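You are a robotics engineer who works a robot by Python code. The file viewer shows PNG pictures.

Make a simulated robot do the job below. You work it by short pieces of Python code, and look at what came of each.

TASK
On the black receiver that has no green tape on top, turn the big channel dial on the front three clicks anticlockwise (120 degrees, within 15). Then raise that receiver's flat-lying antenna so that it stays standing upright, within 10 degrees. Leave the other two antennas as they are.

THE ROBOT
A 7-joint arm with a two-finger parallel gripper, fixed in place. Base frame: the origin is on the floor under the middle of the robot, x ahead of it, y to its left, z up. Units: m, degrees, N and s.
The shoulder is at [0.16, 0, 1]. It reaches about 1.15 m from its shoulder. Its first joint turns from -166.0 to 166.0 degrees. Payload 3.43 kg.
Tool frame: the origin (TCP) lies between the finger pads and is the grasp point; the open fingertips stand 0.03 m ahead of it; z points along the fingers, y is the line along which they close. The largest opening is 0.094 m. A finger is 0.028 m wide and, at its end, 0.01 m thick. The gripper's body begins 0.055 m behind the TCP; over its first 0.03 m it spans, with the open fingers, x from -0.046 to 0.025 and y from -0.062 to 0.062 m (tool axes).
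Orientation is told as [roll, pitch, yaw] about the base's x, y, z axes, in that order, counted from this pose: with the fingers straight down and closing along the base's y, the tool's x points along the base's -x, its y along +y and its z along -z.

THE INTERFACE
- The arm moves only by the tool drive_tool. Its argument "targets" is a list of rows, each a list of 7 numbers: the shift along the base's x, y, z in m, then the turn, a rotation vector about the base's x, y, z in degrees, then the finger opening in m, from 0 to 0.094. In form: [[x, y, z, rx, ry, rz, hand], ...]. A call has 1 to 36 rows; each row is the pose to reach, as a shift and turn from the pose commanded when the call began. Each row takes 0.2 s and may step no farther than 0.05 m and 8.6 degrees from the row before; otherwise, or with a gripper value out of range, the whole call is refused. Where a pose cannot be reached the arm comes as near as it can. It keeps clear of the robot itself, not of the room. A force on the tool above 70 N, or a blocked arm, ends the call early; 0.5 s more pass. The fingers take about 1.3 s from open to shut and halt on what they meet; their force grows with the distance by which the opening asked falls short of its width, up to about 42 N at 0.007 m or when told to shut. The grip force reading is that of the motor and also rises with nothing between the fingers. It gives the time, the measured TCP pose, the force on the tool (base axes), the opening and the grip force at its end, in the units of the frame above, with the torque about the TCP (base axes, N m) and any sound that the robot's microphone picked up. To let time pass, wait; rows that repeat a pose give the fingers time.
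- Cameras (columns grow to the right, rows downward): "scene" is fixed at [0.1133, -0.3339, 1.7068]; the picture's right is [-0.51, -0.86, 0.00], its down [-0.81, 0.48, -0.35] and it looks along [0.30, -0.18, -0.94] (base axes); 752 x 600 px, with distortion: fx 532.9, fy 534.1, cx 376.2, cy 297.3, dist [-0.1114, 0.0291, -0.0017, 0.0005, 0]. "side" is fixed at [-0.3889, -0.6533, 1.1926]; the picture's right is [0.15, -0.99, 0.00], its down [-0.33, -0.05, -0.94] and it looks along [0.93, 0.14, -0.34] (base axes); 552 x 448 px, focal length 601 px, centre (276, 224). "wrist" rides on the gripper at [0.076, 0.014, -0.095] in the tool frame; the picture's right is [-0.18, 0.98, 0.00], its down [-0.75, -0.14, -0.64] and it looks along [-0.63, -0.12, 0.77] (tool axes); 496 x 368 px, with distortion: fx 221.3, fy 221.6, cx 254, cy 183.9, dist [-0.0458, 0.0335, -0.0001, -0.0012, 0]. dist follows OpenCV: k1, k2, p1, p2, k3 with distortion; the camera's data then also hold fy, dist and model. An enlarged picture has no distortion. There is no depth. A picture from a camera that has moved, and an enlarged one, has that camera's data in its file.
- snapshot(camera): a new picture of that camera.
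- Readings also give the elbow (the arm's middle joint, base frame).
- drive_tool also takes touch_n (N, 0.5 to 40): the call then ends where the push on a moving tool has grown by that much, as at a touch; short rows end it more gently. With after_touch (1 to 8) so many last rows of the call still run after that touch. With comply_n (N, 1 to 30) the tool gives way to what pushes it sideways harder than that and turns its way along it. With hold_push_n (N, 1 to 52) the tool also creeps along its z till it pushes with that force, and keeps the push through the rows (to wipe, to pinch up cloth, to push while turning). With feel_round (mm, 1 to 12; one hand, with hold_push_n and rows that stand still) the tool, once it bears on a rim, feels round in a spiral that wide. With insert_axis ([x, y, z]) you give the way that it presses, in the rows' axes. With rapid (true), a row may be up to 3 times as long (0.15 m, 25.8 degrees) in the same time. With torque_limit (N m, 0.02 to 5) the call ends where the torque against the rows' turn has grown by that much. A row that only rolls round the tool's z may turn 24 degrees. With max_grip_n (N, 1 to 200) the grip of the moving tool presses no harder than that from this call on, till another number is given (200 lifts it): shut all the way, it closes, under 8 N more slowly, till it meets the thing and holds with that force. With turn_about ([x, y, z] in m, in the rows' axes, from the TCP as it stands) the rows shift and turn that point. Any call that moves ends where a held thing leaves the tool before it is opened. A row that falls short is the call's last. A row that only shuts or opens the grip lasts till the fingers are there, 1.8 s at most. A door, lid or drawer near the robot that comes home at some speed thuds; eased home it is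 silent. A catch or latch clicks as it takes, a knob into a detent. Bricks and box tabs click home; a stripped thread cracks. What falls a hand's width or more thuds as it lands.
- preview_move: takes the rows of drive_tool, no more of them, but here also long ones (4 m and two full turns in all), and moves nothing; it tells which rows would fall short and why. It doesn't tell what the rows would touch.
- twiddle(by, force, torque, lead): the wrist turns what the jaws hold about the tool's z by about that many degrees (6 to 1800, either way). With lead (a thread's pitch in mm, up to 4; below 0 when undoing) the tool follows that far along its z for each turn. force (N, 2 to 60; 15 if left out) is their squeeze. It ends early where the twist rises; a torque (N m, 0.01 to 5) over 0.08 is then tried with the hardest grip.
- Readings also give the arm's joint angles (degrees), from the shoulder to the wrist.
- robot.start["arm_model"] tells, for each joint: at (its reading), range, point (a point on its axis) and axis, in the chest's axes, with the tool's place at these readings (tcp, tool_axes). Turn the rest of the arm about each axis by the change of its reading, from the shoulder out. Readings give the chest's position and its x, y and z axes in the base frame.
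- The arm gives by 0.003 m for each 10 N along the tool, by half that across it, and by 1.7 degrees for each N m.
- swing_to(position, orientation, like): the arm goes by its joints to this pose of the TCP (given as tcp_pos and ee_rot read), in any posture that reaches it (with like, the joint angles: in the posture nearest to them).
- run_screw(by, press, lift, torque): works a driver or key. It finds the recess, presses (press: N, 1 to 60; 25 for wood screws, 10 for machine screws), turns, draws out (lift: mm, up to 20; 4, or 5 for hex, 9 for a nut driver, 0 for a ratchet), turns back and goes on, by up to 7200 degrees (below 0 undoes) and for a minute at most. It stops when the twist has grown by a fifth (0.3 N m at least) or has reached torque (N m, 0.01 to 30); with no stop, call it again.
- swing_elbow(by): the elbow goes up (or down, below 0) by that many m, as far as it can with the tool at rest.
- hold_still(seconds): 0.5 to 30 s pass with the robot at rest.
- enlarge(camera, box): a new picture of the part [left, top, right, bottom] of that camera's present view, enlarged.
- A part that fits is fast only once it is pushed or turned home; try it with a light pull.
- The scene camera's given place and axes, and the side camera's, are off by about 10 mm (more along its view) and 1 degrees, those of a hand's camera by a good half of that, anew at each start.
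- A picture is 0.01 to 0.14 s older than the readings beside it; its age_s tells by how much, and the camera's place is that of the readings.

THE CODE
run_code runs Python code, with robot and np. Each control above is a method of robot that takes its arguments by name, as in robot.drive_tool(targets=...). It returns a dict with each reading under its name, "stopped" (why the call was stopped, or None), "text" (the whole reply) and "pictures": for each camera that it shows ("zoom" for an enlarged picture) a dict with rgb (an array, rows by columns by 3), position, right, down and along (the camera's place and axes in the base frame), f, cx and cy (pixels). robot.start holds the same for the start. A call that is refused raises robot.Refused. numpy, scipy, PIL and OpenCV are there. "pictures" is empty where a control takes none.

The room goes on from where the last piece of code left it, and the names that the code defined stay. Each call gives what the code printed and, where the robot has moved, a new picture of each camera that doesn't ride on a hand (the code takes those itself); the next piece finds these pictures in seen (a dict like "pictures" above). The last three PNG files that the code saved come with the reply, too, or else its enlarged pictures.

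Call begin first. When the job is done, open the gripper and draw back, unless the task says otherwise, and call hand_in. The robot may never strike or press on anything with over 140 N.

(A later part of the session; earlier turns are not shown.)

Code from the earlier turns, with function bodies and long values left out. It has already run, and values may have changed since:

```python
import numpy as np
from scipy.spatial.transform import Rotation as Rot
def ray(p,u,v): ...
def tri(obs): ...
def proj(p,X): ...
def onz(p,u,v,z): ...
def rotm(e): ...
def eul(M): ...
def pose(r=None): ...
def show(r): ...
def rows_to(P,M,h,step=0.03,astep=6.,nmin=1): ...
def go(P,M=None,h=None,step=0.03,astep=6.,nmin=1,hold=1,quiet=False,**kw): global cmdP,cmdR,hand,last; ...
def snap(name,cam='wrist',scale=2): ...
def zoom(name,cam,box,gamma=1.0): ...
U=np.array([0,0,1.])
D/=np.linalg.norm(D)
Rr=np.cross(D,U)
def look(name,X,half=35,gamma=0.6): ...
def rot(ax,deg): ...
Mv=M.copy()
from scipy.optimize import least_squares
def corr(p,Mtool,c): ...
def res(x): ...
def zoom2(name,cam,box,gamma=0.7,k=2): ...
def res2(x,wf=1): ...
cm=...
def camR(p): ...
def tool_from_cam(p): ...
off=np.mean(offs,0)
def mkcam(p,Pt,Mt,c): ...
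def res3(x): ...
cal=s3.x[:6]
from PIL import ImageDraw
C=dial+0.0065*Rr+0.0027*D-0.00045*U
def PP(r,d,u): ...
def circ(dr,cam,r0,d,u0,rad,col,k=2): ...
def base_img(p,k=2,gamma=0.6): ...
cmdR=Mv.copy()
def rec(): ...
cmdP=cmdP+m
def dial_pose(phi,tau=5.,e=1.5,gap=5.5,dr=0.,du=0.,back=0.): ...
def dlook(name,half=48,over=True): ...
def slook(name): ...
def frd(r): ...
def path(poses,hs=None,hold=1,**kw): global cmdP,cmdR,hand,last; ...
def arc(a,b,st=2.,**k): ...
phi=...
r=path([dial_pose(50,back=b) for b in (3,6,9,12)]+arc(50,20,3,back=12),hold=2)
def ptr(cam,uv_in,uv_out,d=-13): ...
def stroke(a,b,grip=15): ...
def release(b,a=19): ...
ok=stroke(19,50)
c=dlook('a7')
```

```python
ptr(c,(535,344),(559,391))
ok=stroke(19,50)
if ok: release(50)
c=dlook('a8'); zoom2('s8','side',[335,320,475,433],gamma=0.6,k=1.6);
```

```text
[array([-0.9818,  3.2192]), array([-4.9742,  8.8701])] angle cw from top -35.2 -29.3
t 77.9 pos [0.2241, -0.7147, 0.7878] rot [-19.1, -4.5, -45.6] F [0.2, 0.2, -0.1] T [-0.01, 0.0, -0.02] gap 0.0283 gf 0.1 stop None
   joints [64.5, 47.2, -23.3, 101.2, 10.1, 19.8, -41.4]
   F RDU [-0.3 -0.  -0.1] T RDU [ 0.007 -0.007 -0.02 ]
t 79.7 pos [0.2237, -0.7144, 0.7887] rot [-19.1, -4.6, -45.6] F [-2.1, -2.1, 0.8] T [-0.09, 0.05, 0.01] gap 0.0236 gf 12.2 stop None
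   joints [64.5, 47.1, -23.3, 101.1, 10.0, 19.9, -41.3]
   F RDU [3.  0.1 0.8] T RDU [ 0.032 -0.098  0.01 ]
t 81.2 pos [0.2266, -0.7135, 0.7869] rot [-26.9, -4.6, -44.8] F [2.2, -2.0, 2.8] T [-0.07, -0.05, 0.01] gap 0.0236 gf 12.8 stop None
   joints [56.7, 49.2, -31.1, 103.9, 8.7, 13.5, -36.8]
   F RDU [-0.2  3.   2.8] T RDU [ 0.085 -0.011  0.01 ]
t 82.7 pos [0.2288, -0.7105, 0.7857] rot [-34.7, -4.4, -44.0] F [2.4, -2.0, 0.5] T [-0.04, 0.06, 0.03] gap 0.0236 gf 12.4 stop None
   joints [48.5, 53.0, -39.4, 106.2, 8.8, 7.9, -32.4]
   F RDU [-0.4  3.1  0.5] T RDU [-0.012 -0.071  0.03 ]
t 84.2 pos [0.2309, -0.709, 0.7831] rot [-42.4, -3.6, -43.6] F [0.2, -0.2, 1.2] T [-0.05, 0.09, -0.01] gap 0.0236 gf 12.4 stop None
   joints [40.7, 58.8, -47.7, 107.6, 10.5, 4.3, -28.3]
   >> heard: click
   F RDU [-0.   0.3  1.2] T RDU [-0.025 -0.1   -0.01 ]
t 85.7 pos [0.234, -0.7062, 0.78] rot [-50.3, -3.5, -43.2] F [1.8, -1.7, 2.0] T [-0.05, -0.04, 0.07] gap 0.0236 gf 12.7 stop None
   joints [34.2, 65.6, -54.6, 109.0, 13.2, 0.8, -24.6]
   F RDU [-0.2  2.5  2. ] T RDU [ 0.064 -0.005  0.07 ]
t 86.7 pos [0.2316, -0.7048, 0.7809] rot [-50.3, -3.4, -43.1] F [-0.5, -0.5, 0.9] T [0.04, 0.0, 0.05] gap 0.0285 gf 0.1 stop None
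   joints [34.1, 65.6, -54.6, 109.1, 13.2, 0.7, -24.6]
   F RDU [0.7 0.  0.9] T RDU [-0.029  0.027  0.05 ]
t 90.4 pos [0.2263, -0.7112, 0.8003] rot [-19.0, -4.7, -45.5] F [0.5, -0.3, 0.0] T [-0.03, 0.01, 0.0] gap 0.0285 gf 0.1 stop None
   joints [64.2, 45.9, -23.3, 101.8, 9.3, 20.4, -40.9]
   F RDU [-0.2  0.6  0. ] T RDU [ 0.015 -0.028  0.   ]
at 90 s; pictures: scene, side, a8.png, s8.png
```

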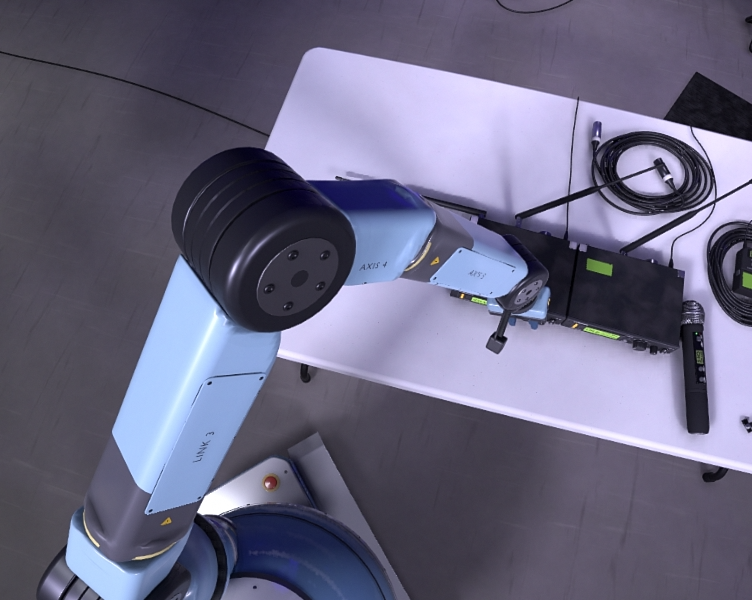

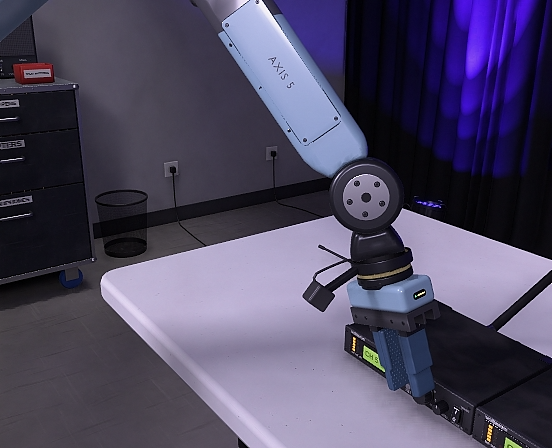

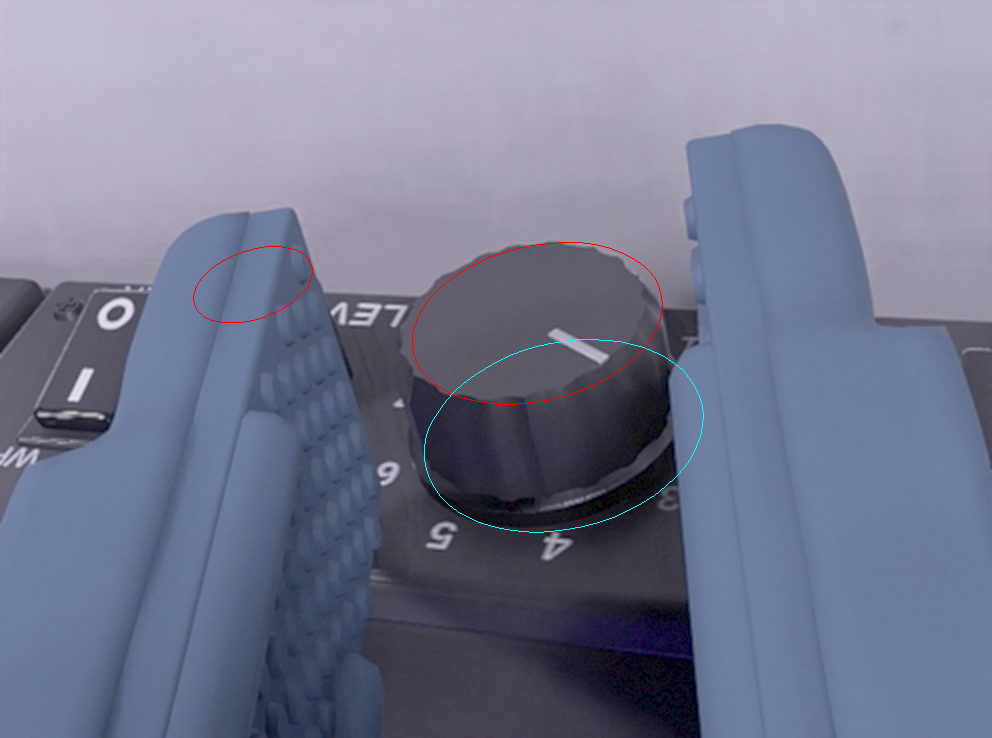

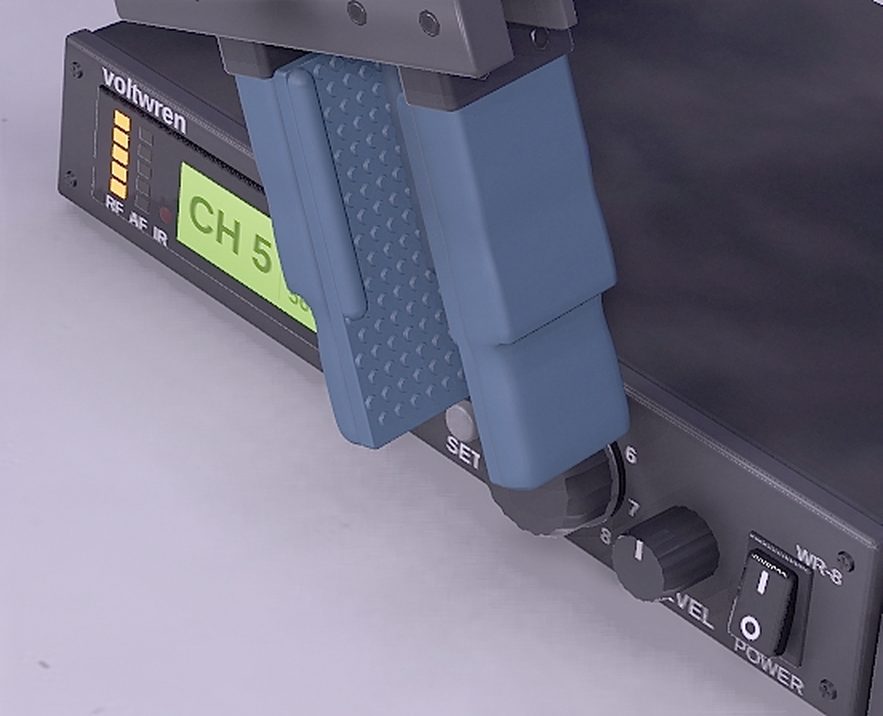

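```python
ptr(c,(552,331),(605,359))
ok=stroke(19,50)
if ok: release(50)
c=dlook('a9'); zoom2('s9','side',[335,320,475,433],gamma=0.6,k=1.6);
```

```text
[array([-1.9357,  1.3962]), array([-7.6698,  4.5461])] angle cw from top -61.2 -59.3
t 92.6 pos [0.2244, -0.7135, 0.7881] rot [-19.0, -4.7, -45.5] F [-0.4, -0.6, -0.9] T [0.0, -0.01, -0.02] gap 0.0285 gf 0.1 stop None
   joints [65.0, 46.9, -22.7, 101.3, 9.5, 19.7, -41.2]
   F RDU [ 0.7  0.2 -0.9] T RDU [ 0.007  0.007 -0.02 ]
t 94.4 pos [0.2234, -0.7151, 0.7888] rot [-19.1, -4.6, -45.3] F [-1.7, 1.1, 0.0] T [0.01, -0.01, -0.04] gap 0.0236 gf 12.7 stop None
   joints [64.9, 47.0, -22.8, 101.2, 9.4, 19.7, -41.1]
   F RDU [ 0.5 -2.   0. ] T RDU [-0.     0.014 -0.04 ]
t 96.0 pos [0.2263, -0.7126, 0.7884] rot [-26.7, -4.4, -44.7] F [-1.8, -0.6, -0.5] T [-0.02, 0.0, -0.09] gap 0.0236 gf 12.6 stop None
   joints [57.1, 49.1, -30.6, 103.8, 8.0, 13.7, -36.5]
   F RDU [ 1.7 -0.8 -0.5] T RDU [ 0.015 -0.014 -0.09 ]
t 97.5 pos [0.2276, -0.7109, 0.7856] rot [-34.5, -4.1, -44.2] F [-2.0, 0.2, 2.2] T [0.01, 0.06, -0.05] gap 0.0236 gf 13.0 stop None
   joints [48.6, 53.0, -39.3, 105.9, 8.2, 8.5, -31.7]
   F RDU [ 1.3 -1.5  2.2] T RDU [-0.048 -0.037 -0.05 ]
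t 99.1 pos [0.23, -0.7083, 0.783] rot [-42.3, -3.6, -43.5] F [-2.5, -0.1, -0.2] T [0.04, 0.08, 0.03] gap 0.0235 gf 12.3 stop None
   joints [41.1, 58.5, -47.3, 107.7, 9.6, 4.1, -27.9]
   F RDU [ 1.9 -1.6 -0.2] T RDU [-0.084 -0.031  0.03 ]
t 100.8 pos [0.2319, -0.7055, 0.7799] rot [-50.1, -3.3, -43.1] F [-1.9, 0.3, 2.0] T [-0.02, 0.05, -0.03] gap 0.0235 gf 12.0 stop None
   joints [34.3, 65.5, -54.5, 108.9, 12.4, 0.9, -24.0]
   F RDU [ 1.2 -1.5  2. ] T RDU [-0.019 -0.05  -0.03 ]
t 101.8 pos [0.2318, -0.7055, 0.78] rot [-50.1, -3.2, -43.2] F [0.2, 0.4, -0.8] T [-0.01, -0.01, -0.01] gap 0.0282 gf 0.0 stop None
   joints [34.3, 65.6, -54.5, 108.8, 12.5, 1.0, -24.0]
   >> heard: click
   F RDU [-0.4 -0.2 -0.8] T RDU [ 0.014  0.    -0.01 ]
t 105.5 pos [0.2265, -0.7121, 0.799] rot [-19.1, -4.9, -45.3] F [1.2, 0.1, 0.0] T [-0.01, 0.0, 0.01] gap 0.0282 gf 0.1 stop None
   joints [64.5, 45.8, -23.0, 101.8, 8.9, 20.1, -40.5]
   F RDU [-0.9  0.7  0. ] T RDU [ 0.007 -0.007  0.01 ]
at 106 s; pictures: scene, side, a9.png, s9.png
```

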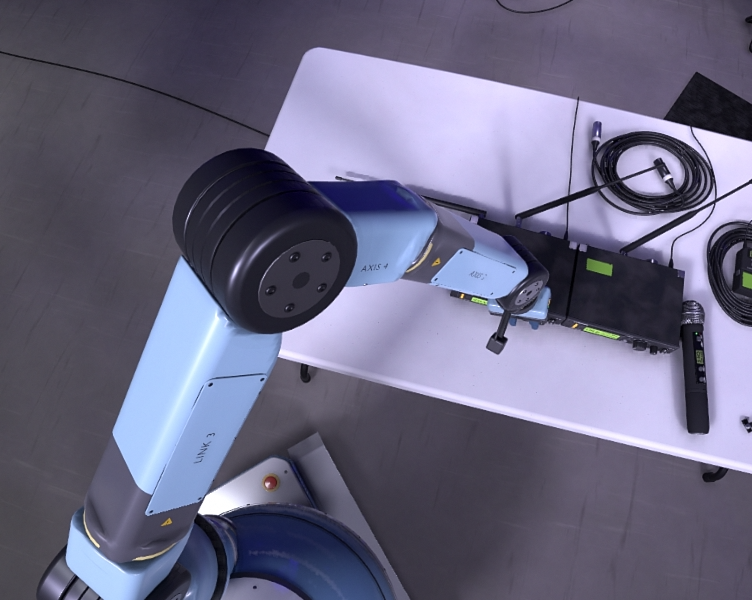

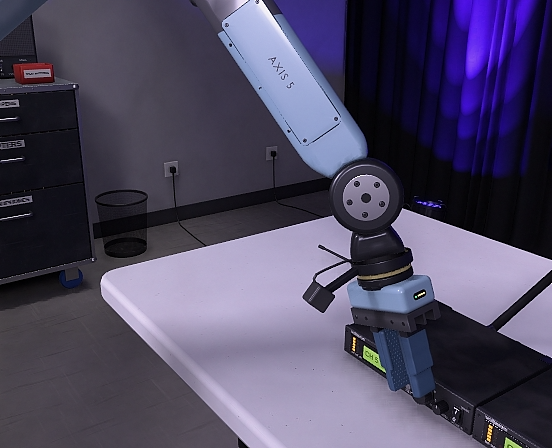

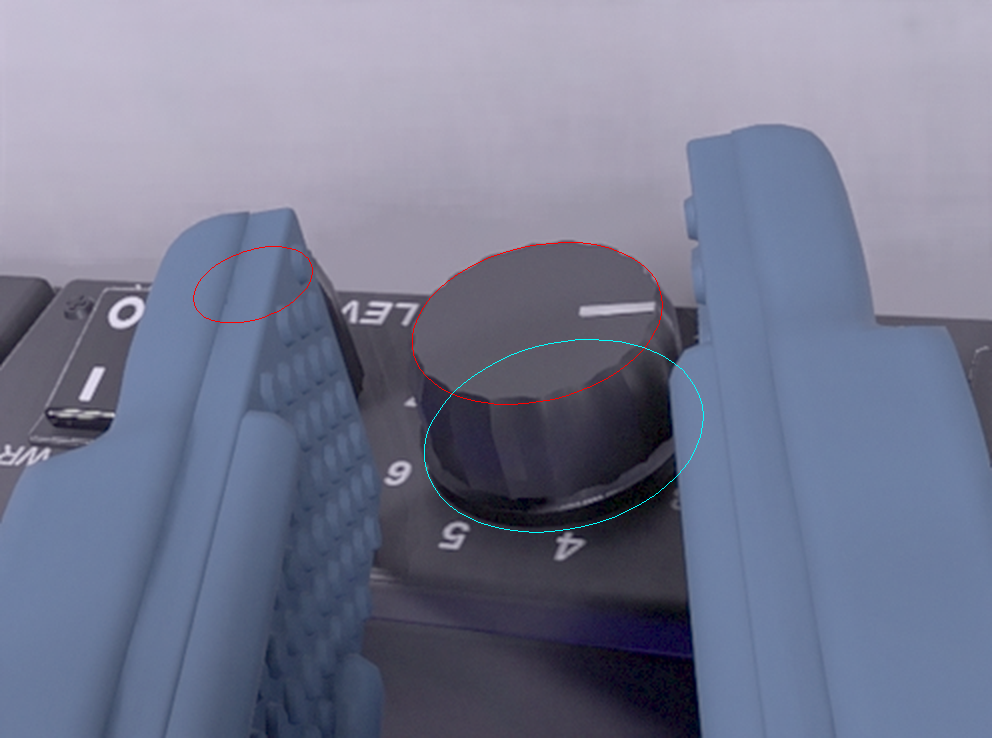

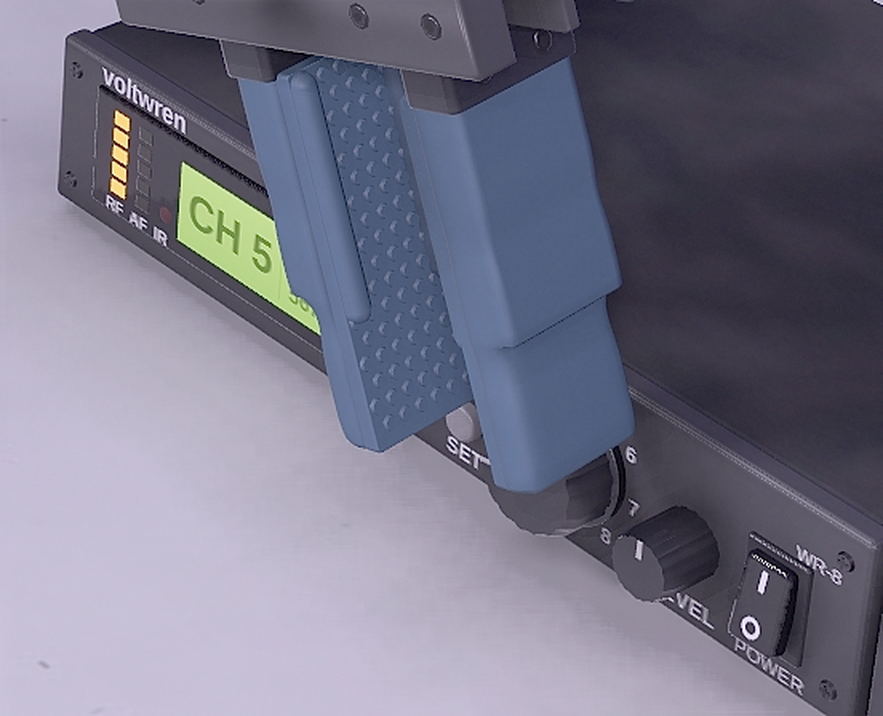

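```python
ptr(c,(580,312),(654,307))
r=path([dial_pose(19,back=b,gap=5.5+(b-12)*0.5) for b in (18,26,36,46)],hold=1)
go(cm['v1'][0]+off,Mv,h=0.094,hold=3)
go(cm['v2'][0]+off,Mv,hold=3,step=0.015)
c=dlook('a10',half=45); slook('s10');
```

```text
[array([-3.6315, -1.3299]), array([-9.9664, -2.5416])] angle cw from top -100.8 -104.3
t 106.7 pos [0.2226, -0.6923, 0.8301] rot [-19.2, -5.0, -45.5] F [-0.1, -0.3, -0.3] T [-0.01, -0.02, 0.04] gap 0.0282 gf 0.0 stop None
   joints [63.4, 41.7, -24.1, 105.1, 8.0, 20.8, -40.5]
   F RDU [ 0.3  0.2 -0.3] T RDU [0.021 0.008 0.04 ]
t 108.1 pos [0.2025, -0.6955, 0.823] rot [0.1, 0.2, -47.0] F [0.3, 0.5, -0.5] T [-0.01, 0.0, 0.01] gap 0.0938 gf 0.1 stop None
   joints [77.7, 44.0, -12.7, 95.4, 13.3, 42.1, -49.9]
t 109.4 pos [0.1891, -0.703, 0.7874] rot [0.1, 0.2, -47.0] F [-0.7, -0.4, 0.2] T [0.0, 0.01, -0.01] gap 0.0938 gf 0.1 stop None
   joints [79.4, 47.4, -12.0, 94.1, 13.8, 40.0, -51.3]
at 109 s; pictures: scene, side, a10.png, s10.png
```

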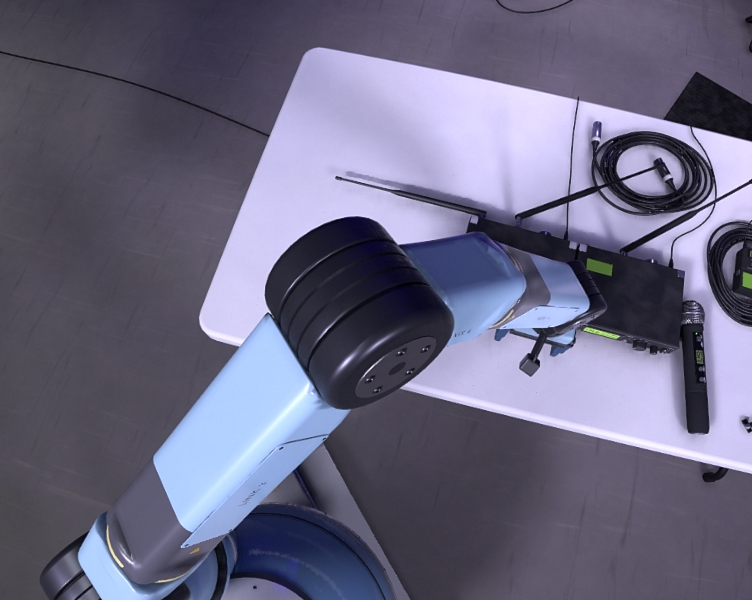

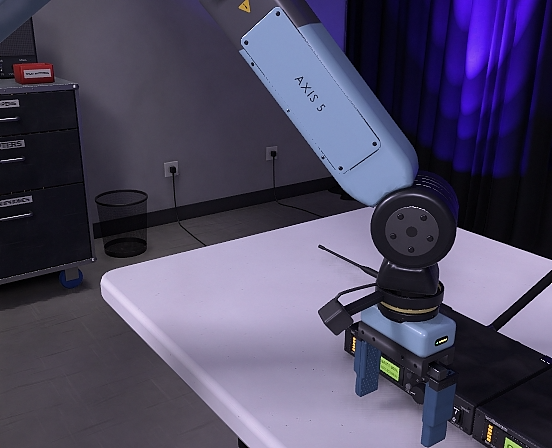

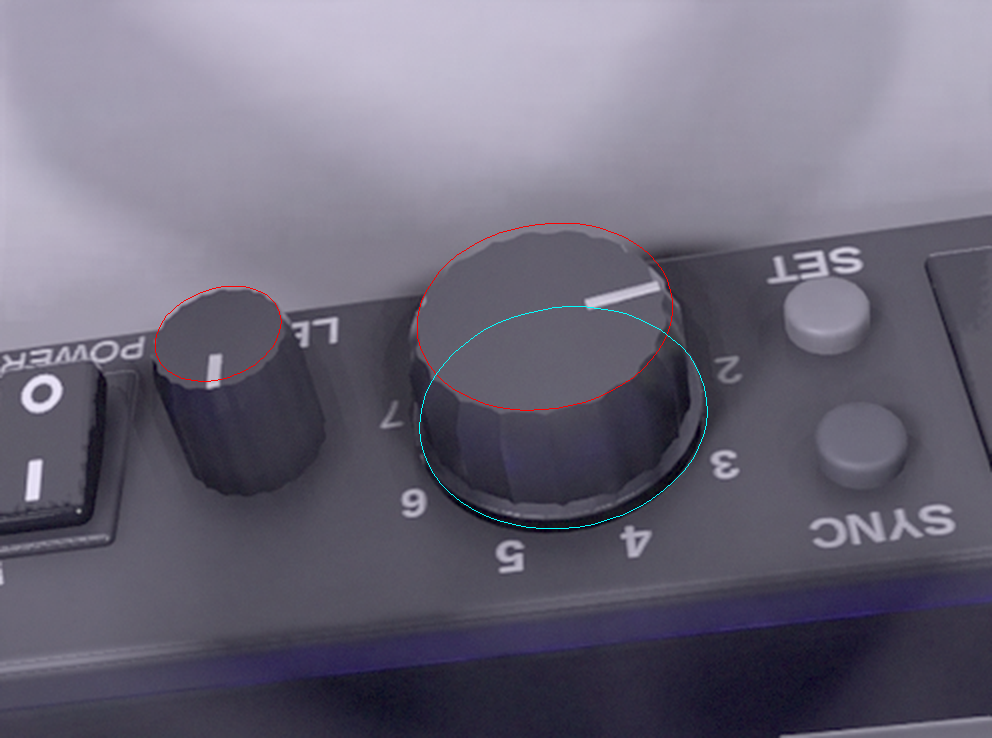

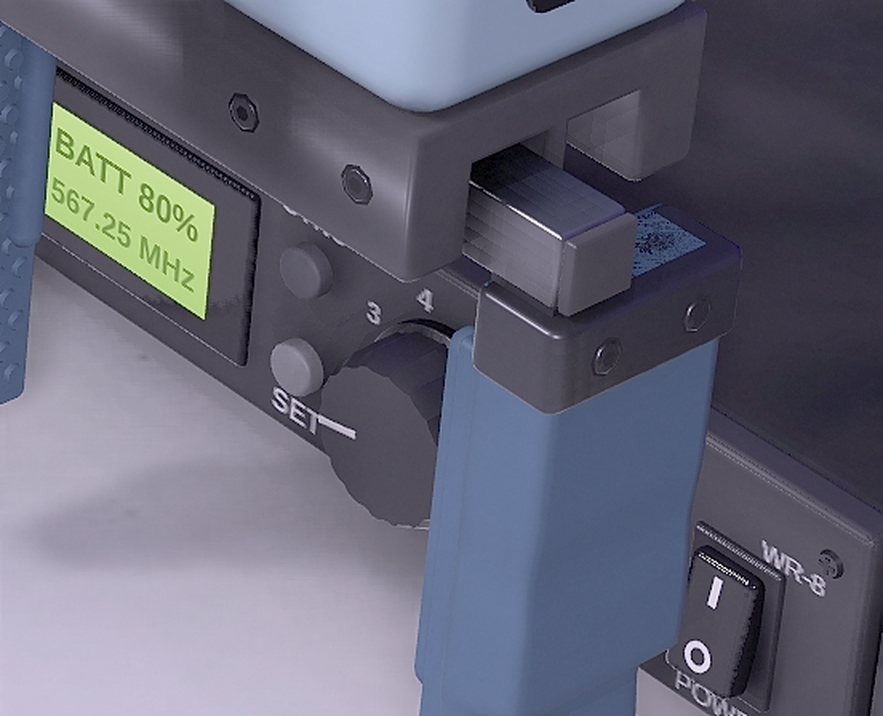

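```python
ptr(c,(586,304),(659,287))
def loc(Xw):
    d=np.array(Xw)-C; return np.round(1000*np.array([d@Rr,d@D,d@U]),1)
print(loc([0.4599,-0.7531,0.7816]),loc([0.6826,-0.5717,0.7649]),loc([0.4204,-0.8466,0.758]),loc([0.3549,-0.6423,0.7796]))
go(PP(0,-50,120),Mv,quiet=True)
go(PP(-190,95,120),Mv,hold=3); rec()
def wlook(name,Xw,half):
    p=robot.snapshot(camera='wrist')['pictures']['wrist']
    u,v=proj(mkcam(p,cmdP,cmdR,cal),Xw); hw=half*496/368
    u=min(max(u,hw),496-hw); v=min(max(v,half),368-half)
    z=robot.enlarge(camera='wrist',box=[int(u-hw),int(v-half),int(u+hw),int(v+half)])['pictures']['zoom']
    base_img(z,gamma=0.55).save(name+'.png'); cam=mkcam(z,cmdP,cmdR,cal); cams[name]=cam; return cam
def wfull(name):
    p=robot.snapshot(camera='wrist')['pictures']['wrist']
    base_img(p,gamma=0.6).save(name+'.png'); cam=mkcam(p,cmdP,cmdR,cal); cams[name]=cam; return cam
cams={}
wfull('b0'); wlook('b1',PP(-120,165,0),40);
```

```text
[array([-3.6879, -0.2642]), array([-10.0364,  -1.1598])] angle cw from top -98.0 -96.6
[-155.7  167.4   19.7] [-442.3  186.7    3. ] [-63.  208.8  -3.9] [-154.5   14.7   17.7]
t 113.0 pos [0.4374, -0.6752, 0.8813] rot [0.0, 0.1, -47.0] F [-0.9, -0.9, 0.2] T [0.01, -0.02, -0.02] gap 0.0938 gf 0.2 stop None
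   joints [58.4, 42.9, -14.3, 88.2, 12.6, 50.6, -30.1]
   reading-cmd RDU [-2.4  0.1 -0.6] [-1.  -0.1 -0.4] rot [ 0.07  0.07 -0.  ]
at 113 s; pictures: scene, side, b0.png, b1.png
```

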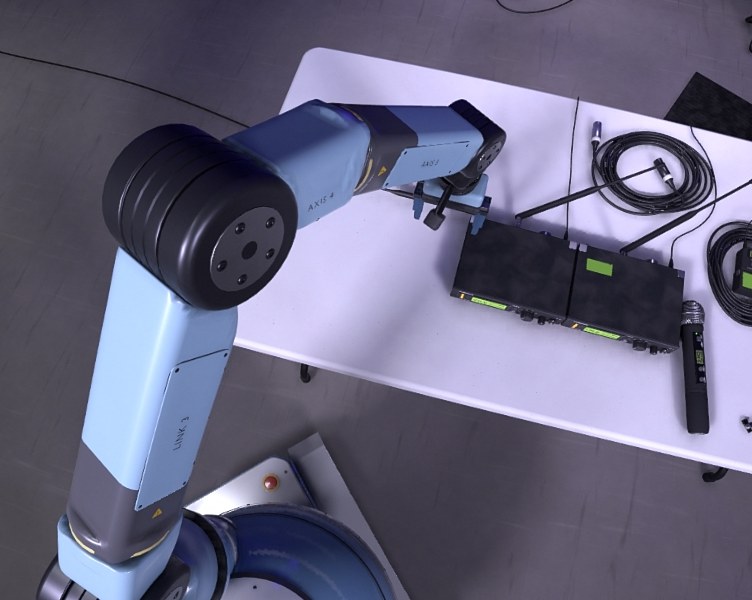

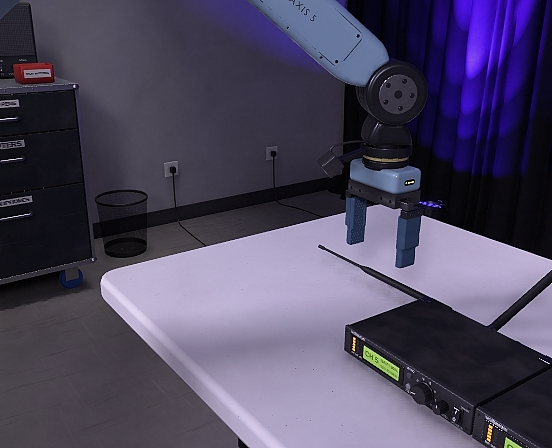

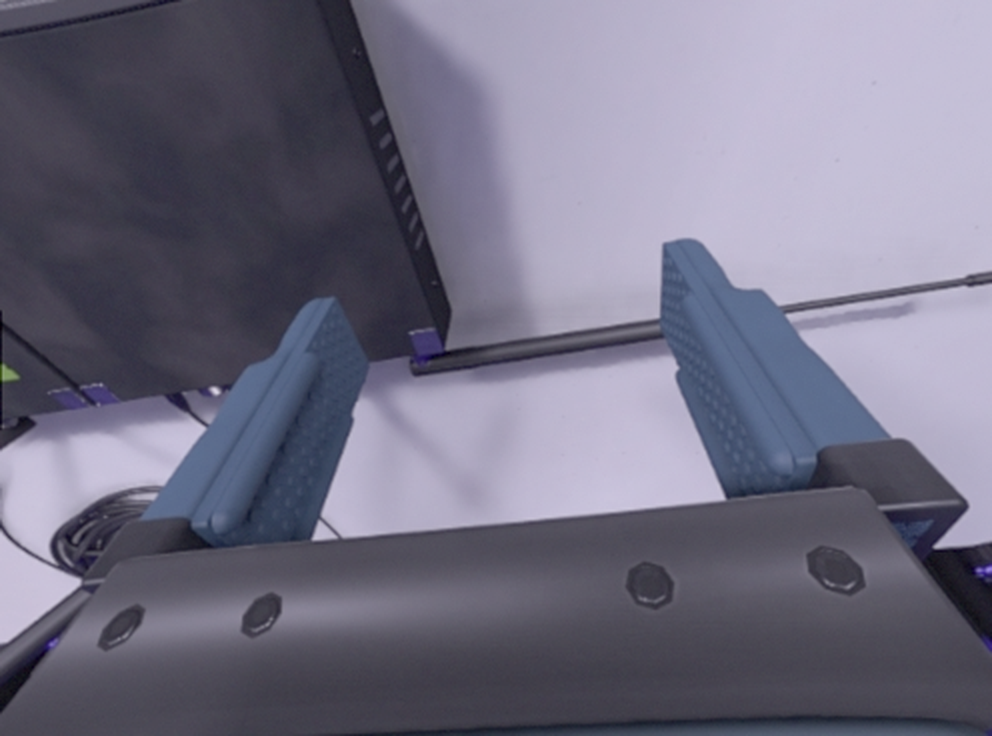

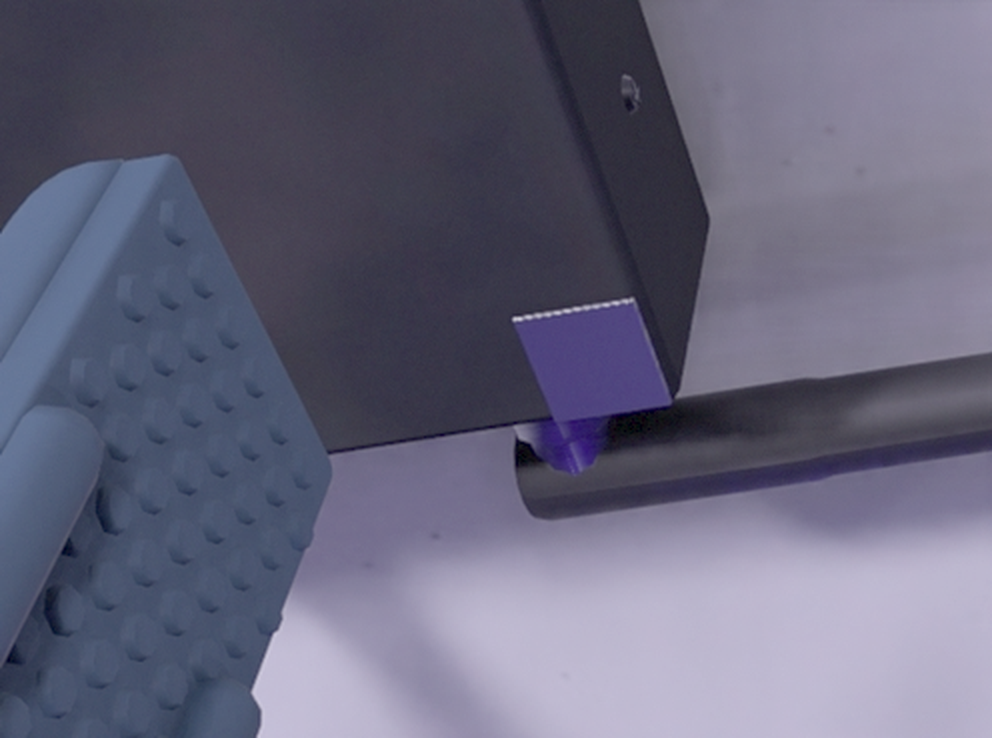

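```python
Ma=rotm([0,0,-137])
go(PP(-270,175,120),Ma,hold=3); rec()
wfull('b2'); wlook('b3',PP(-130,185,0),45)
go(PP(-230,240,90),rotm([0,0,-160]),hold=3); rec()
wlook('b4',PP(-130,185,0),50);
```

```text
t 116.7 pos [0.5493, -0.6803, 0.8805] rot [-0.2, 0.1, -137.1] F [0.2, -0.1, -0.2] T [0.03, -0.01, -0.03] gap 0.0938 gf 0.1 stop None
   joints [40.7, 52.2, -34.5, 77.2, 31.1, 60.2, 56.8]
   reading-cmd RDU [-0.7  0.1 -1.4] [ 0.2  1.2 -0.7] rot [ 0.21  0.06 -0.1 ]
t 118.2 pos [0.5639, -0.7549, 0.8507] rot [-0.1, 0.0, -159.8] F [-0.4, -0.1, 0.5] T [-0.02, -0.01, -0.03] gap 0.0938 gf 0.1 stop None
   joints [45.3, 63.2, -37.6, 59.4, 36.1, 67.9, 79.9]
   reading-cmd RDU [-0.5 -0.4 -1.1] [ 1.   1.8 -0.8] rot [0.09 0.03 0.2 ]
at 118 s; pictures: scene, side, b2.png, b3.png, b4.png
```

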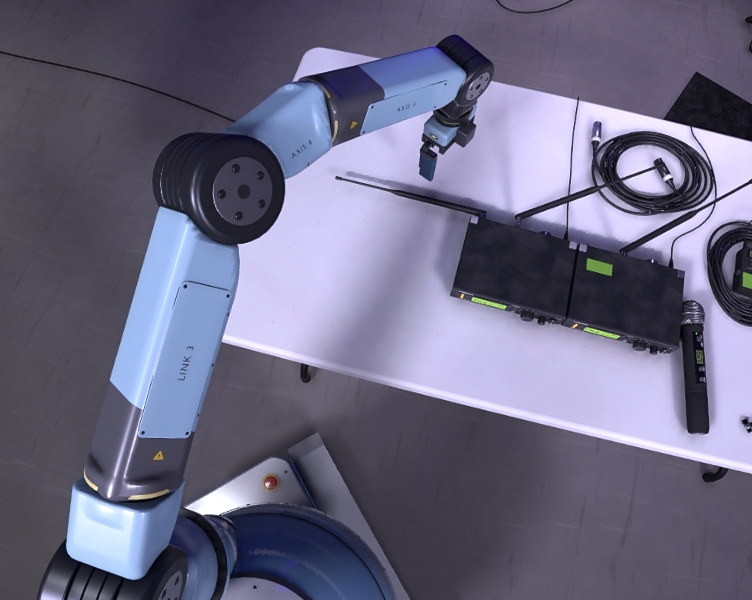

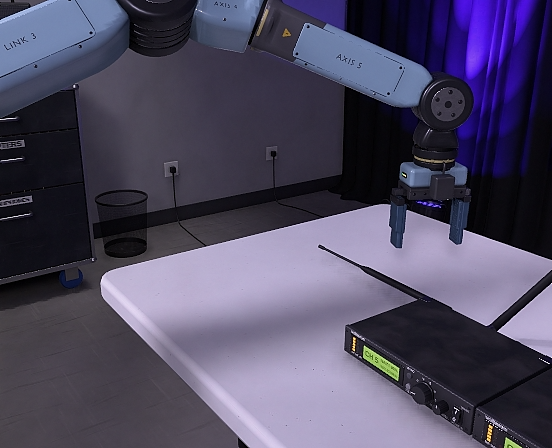

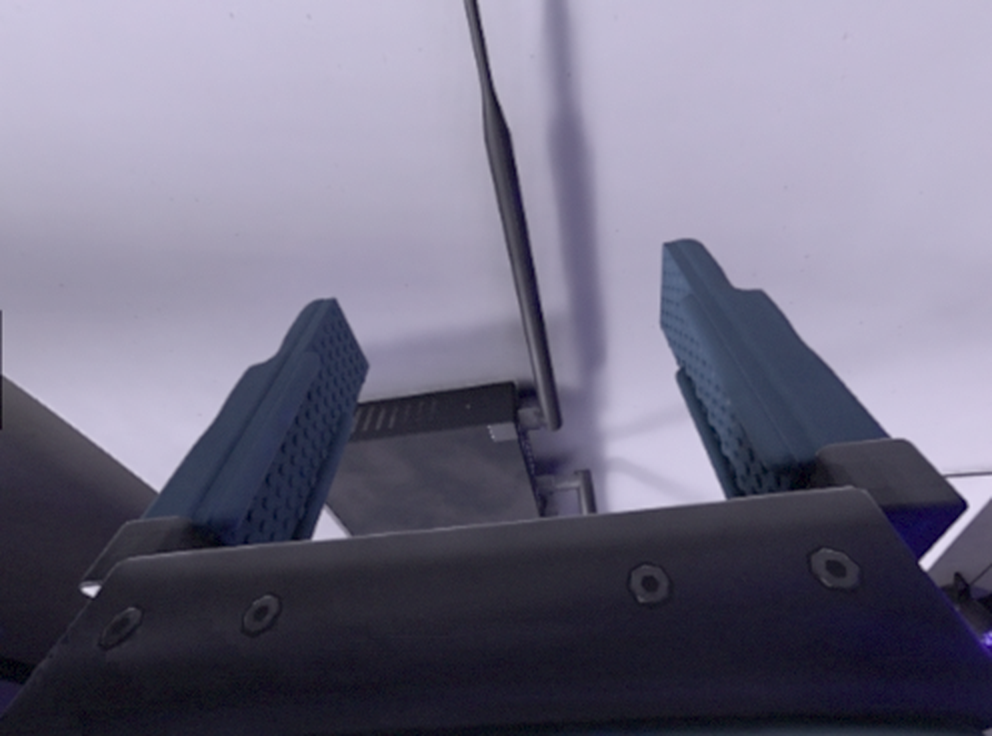

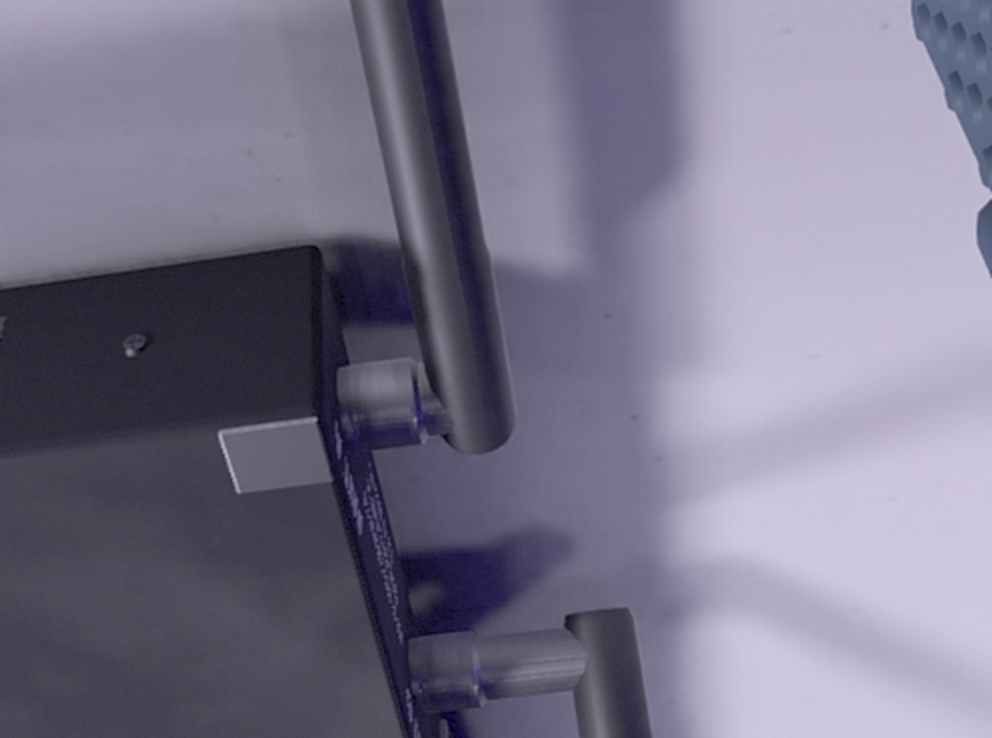

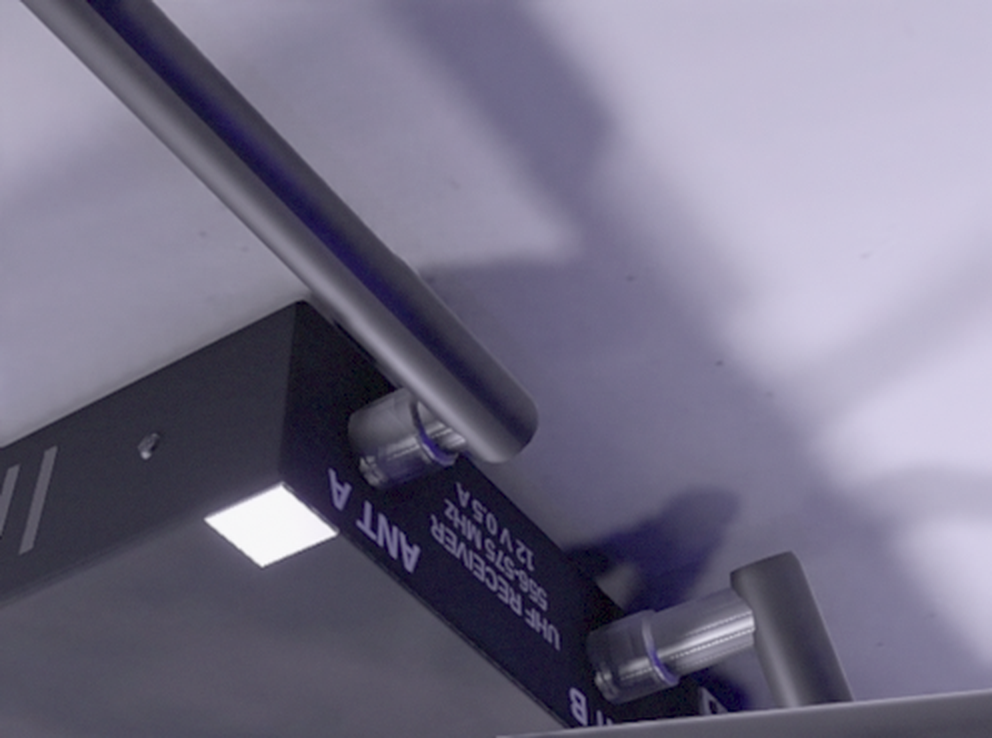

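```python
def T(*o): 
    x,e=tri([(cams[n],u/2,v/2) for n,u,v in o]); return loc(x),e
print('LF',T(('b1',633,299),('b3',219,433),('b4',205,519)))
print('LB',T(('b1',671,405),('b3',317,418),('b4',283,484)))
print('RB',T(('b1',555,422),('b3',332,482),('b4',337,533)))
print('RF',T(('b1',514,319),('b3',238,492),('b4',262,567)))
print('barrel',T(('b3',380,405),('b4',392,437)))
print('antB end',T(('b3',600,620),('b4',762,570)))
print('antB barrel',T(('b3',445,672),('b4',630,657)))
lo=[('b1',992,402.5),('b1',700,446.5),('b3',396,0),('b3',435,200),('b3',467,380),('b4',86,0),('b4',370,290),('b0',985,277),('b0',800,306),('b0',640,332),('b2',470,0),('b2',497,130),('b2',528,285)]
def lres(x):
    A=PP(-140,x[0],x[1]);B=PP(-400,x[2],x[3]);t=(B-A)/np.linalg.norm(B-A);o=[]
    for n,u,v in lo:
        a,d=ray(cams[n],u/2,v/2);m=np.cross(t,d);m/=np.linalg.norm(m);o.append(1000*(a-A)@m)
    return np.array(o)
sl=least_squares(lres,[185,0,185,0]);print(sl.x,sl.fun.round(1))
def online(n,u,v):
    x=sl.x;A=PP(-140,x[0],x[1]);B=PP(-400,x[2],x[3]);t=(B-A)/np.linalg.norm(B-A);a,d=ray(cams[n],u/2,v/2)
    s_=np.linalg.lstsq(np.array([t,-d]).T,a-A,rcond=None)[0];return loc(A+s_[0]*t)
print('thick end',online('b2',497,132),'taper end',online('b2',487,90),'cap',online('b0',967,280),'base end',online('b1',527,475),'conn',online('b1',578,463))
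im=base_img(cams['b4'],gamma=0.55)
zA=zoom2('zA','scene',[490,130,690,250],k=1.3); zB=zoom2('zB','side',[440,230,552,350],k=1.5)
```

```text
LF (array([-146.5,  142.8,   21.3]), [0.0002, 0.0003, 0.0004])
LB (array([-146.7,  157.7,   21.3]), [0.0004, 0.0003, 0.0004])
RB (array([-132.9,  157.6,   21.6]), [0.0003, 0.0003, 0.0005])
RF (array([-132.8,  142.9,   21.4]), [0.0002, 0.0003, 0.0003])
barrel (array([-131.5,  165.7,    5.4]), [0.0002, 0.0002])
antB end (array([-60.7, 196.3,  -0.1]), [0.0001, 0.0001])
antB barrel (array([-56.4, 166.5,   4.5]), [0.0001, 0.0001])
[179.9741   1.7883 177.0574   0.6478] [ 0.   0.3 -0.  -0.1  0.2  0.   0.2  0.   0.2 -0.3  0.5 -0.2 -0.8]
thick end [-300.3  178.2    1.1] taper end [-315.9  178.     1. ] cap [-419.9  176.8    0.6] base end [-118.3  180.2    1.9] conn [-125.4  180.1    1.9]
at 118 s; pictures: zA.png, zB.png
```

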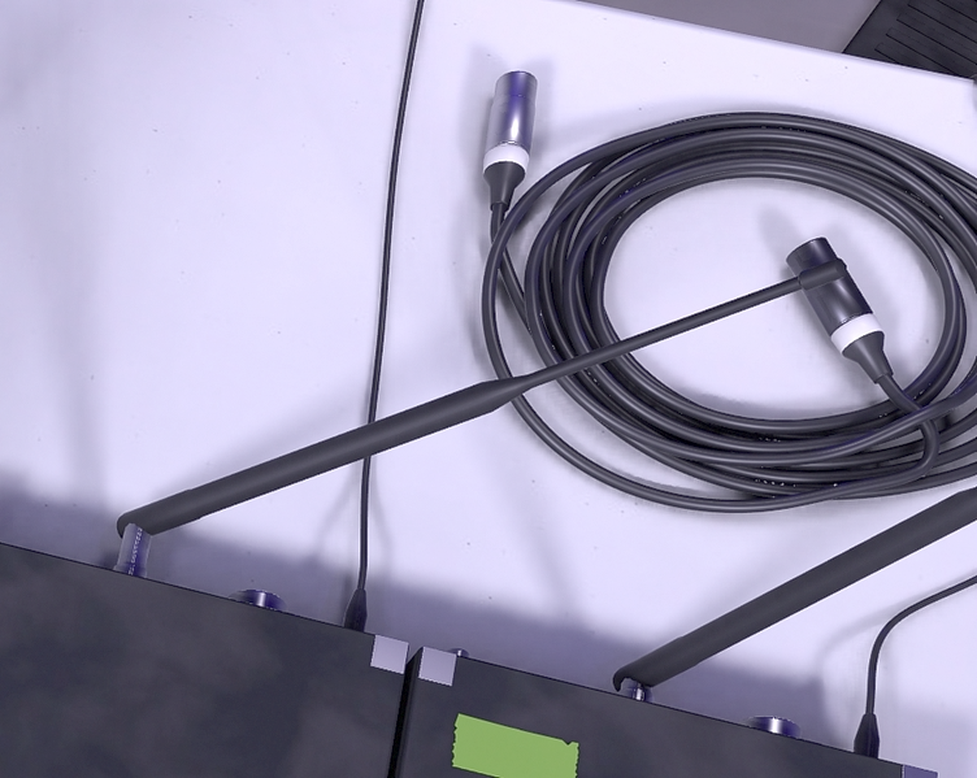

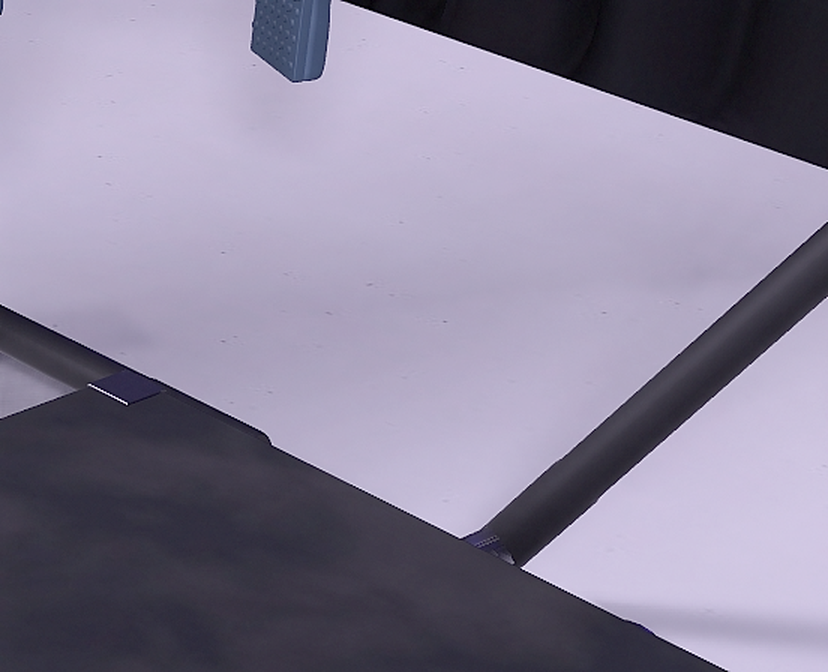

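```python
def onD(p,u,v,d):
    a,b=ray(p,u,v); t=((PP(0,d,0)-a)@D)/(b@D); return loc(a+t*b)
b0_,b1_=onD(zA,125/1.3,524/1.3,205),onD(zA,843/1.3,268/1.3,205); print('B scene',b0_,b1_,np.degrees(np.arctan2(*(b1_-b0_)[[0,2]])))
b0_,b1_=onD(zB,515/1.5,540/1.5,205),onD(zB,828/1.5,260/1.5,205); print('B side',b0_,b1_,np.degrees(np.arctan2(*(b1_-b0_)[[0,2]])))
Rp=Rr+0.011*D; Rp/=np.linalg.norm(Rp); Dp=np.cross(U,Rp)
H=PP(-128.5,180.1,2.0)
def ant_pose(th,rho=0.145,beta=45.,zp=0.022,back=0.,H_=None,dd=0.):
    H_=H if H_ is None else H_
    b=np.radians(beta)
    z=-np.cos(b)*U+np.sin(b)*Rp; x=np.cos(b)*Rp+np.sin(b)*U; y=np.cross(z,x)
    Mt=np.array([x,y,z]).T
    P=-rho*Rp-zp*z+back*U+dd*Dp
    Q=rot(Dp,th)
    return H_+Q@P,Q@Mt
print(loc(H+rot(Dp,90)@(-0.3*Rp)))
def relrow(P,Mx,h): return list(map(float,np.r_[P-cmdP,Rot.from_matrix(Mx@cmdR.T).as_rotvec(degrees=True),h]))
go(PP(-270,175,130),Ma,quiet=True)
go(PP(-290,175,130),rotm([0,0,-47]),quiet=True)
go(PP(-290,178,130),rotm([0,0,43.6]),h=0.03)
seq=[ant_pose(0,back=0.09),ant_pose(0)]+[ant_pose(t) for t in range(10,101,10)]
print(robot.preview_move(targets=[relrow(P,Mx,0.03) for P,Mx in seq])['text'])
print([eul(m).round(1) for _,m in seq])
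```

```text
B scene [-64.2 205.    5. ] [110.2 205.  265.4] 33.811757494180135
B side [-57.1 205.    1.4] [ 12.5 205.  106.5] 33.51357943440361
[-128.5  180.1  302. ]
t 127.1 pos [0.566, -0.6677, 0.8915] rot [-0.2, 0.2, 43.5] F [0.0, 0.1, -0.6] T [-0.02, -0.03, -0.01] gap 0.0396 gf 0.1 stop None
   joints [62.5, 46.7, 6.4, 77.6, -5.8, 55.8, -98.4]
every row is in reach
[array([-0. , 45. , 43.6]), array([-0. , 45. , 43.6]), array([-0. , 35. , 43.6]), array([ 0. , 25. , 43.6]), array([ 0. , 15. , 43.6]), array([ 0. ,  5. , 43.6]), array([-0. , -5. , 43.6]), array([ -0. , -15. ,  43.6]), array([  0. , -25. ,  43.6]), array([  0. , -35. ,  43.6]), array([ -0. , -45. ,  43.6]), array([ -0. , -55. ,  43.6])]
at 127 s; pictures: scene, side
```

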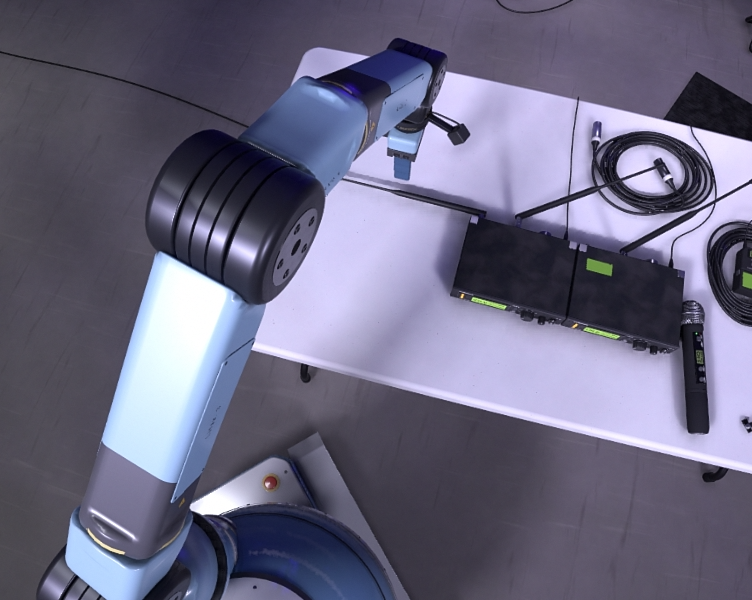

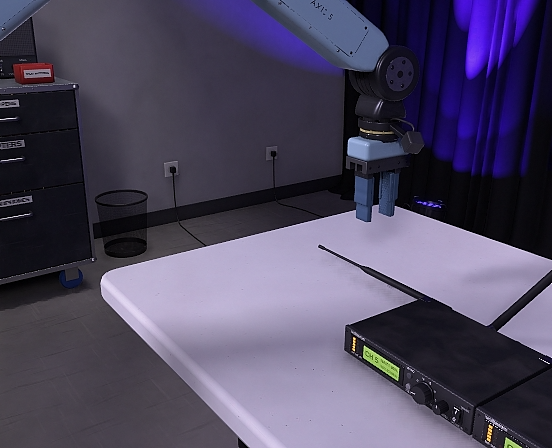

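```python
AP=dict(rho=0.150,beta=48.)
go(*ant_pose(0,back=0.09,**AP),hold=1)
go(*ant_pose(0,back=0.035,**AP),hold=3,step=0.015); rec()
def aover(name,th=0,half=70):
    p=robot.snapshot(camera='wrist')['pictures']['wrist']
    cam=mkcam(p,cmdP,cmdR,cal); ax=rot(Dp,th)@(-Rp)
    u,v=proj(cam,H+0.14*ax); hw=half*496/368
    u=min(max(u,hw),496-hw); v=min(max(v,half),368-half)
    z=robot.enlarge(camera='wrist',box=[int(u-hw),int(v-half),int(u+hw),int(v+half)])['pictures']['zoom']
    cam=mkcam(z,cmdP,cmdR,cal); cams[name]=cam; im=base_img(z,gamma=0.55); dr=ImageDraw.Draw(im)
    dr.line([tuple(2*proj(cam,H+s_*ax)) for s_ in np.linspace(0,0.25,20)],fill='red')
    for s_ in (0,0.15,0.171):
        q=2*proj(cam,H+s_*ax); dr.ellipse([q[0]-3,q[1]-3,q[0]+3,q[1]+3],outline='yellow')
    im.save(name+'.png')
aover('c0',half=110)
zoom2('c1','side',[290,170,470,330],k=1.5);
```

```text
t 129.8 pos [0.5695, -0.6666, 0.8694] rot [-0.1, 48.1, 43.3] F [-0.2, 0.3, -0.8] T [-0.05, 0.04, 0.01] gap 0.0298 gf 0.1 stop None
   joints [32.9, 53.3, -23.5, 82.4, -38.1, 52.5, -65.4]
t 131.2 pos [0.5702, -0.6666, 0.8143] rot [-0.2, 48.0, 43.4] F [-0.1, 1.0, 0.3] T [-0.04, -0.04, 0.02] gap 0.0298 gf 0.1 stop None
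   joints [32.8, 57.7, -23.5, 82.1, -38.3, 49.7, -62.3]
   reading-cmd RDU [-0.5  1.1  0.7] [0.8 1.3 0.9] rot [-0.1  -0.09 -0.1 ]
at 131 s; pictures: scene, side, c0.png, c1.png
```

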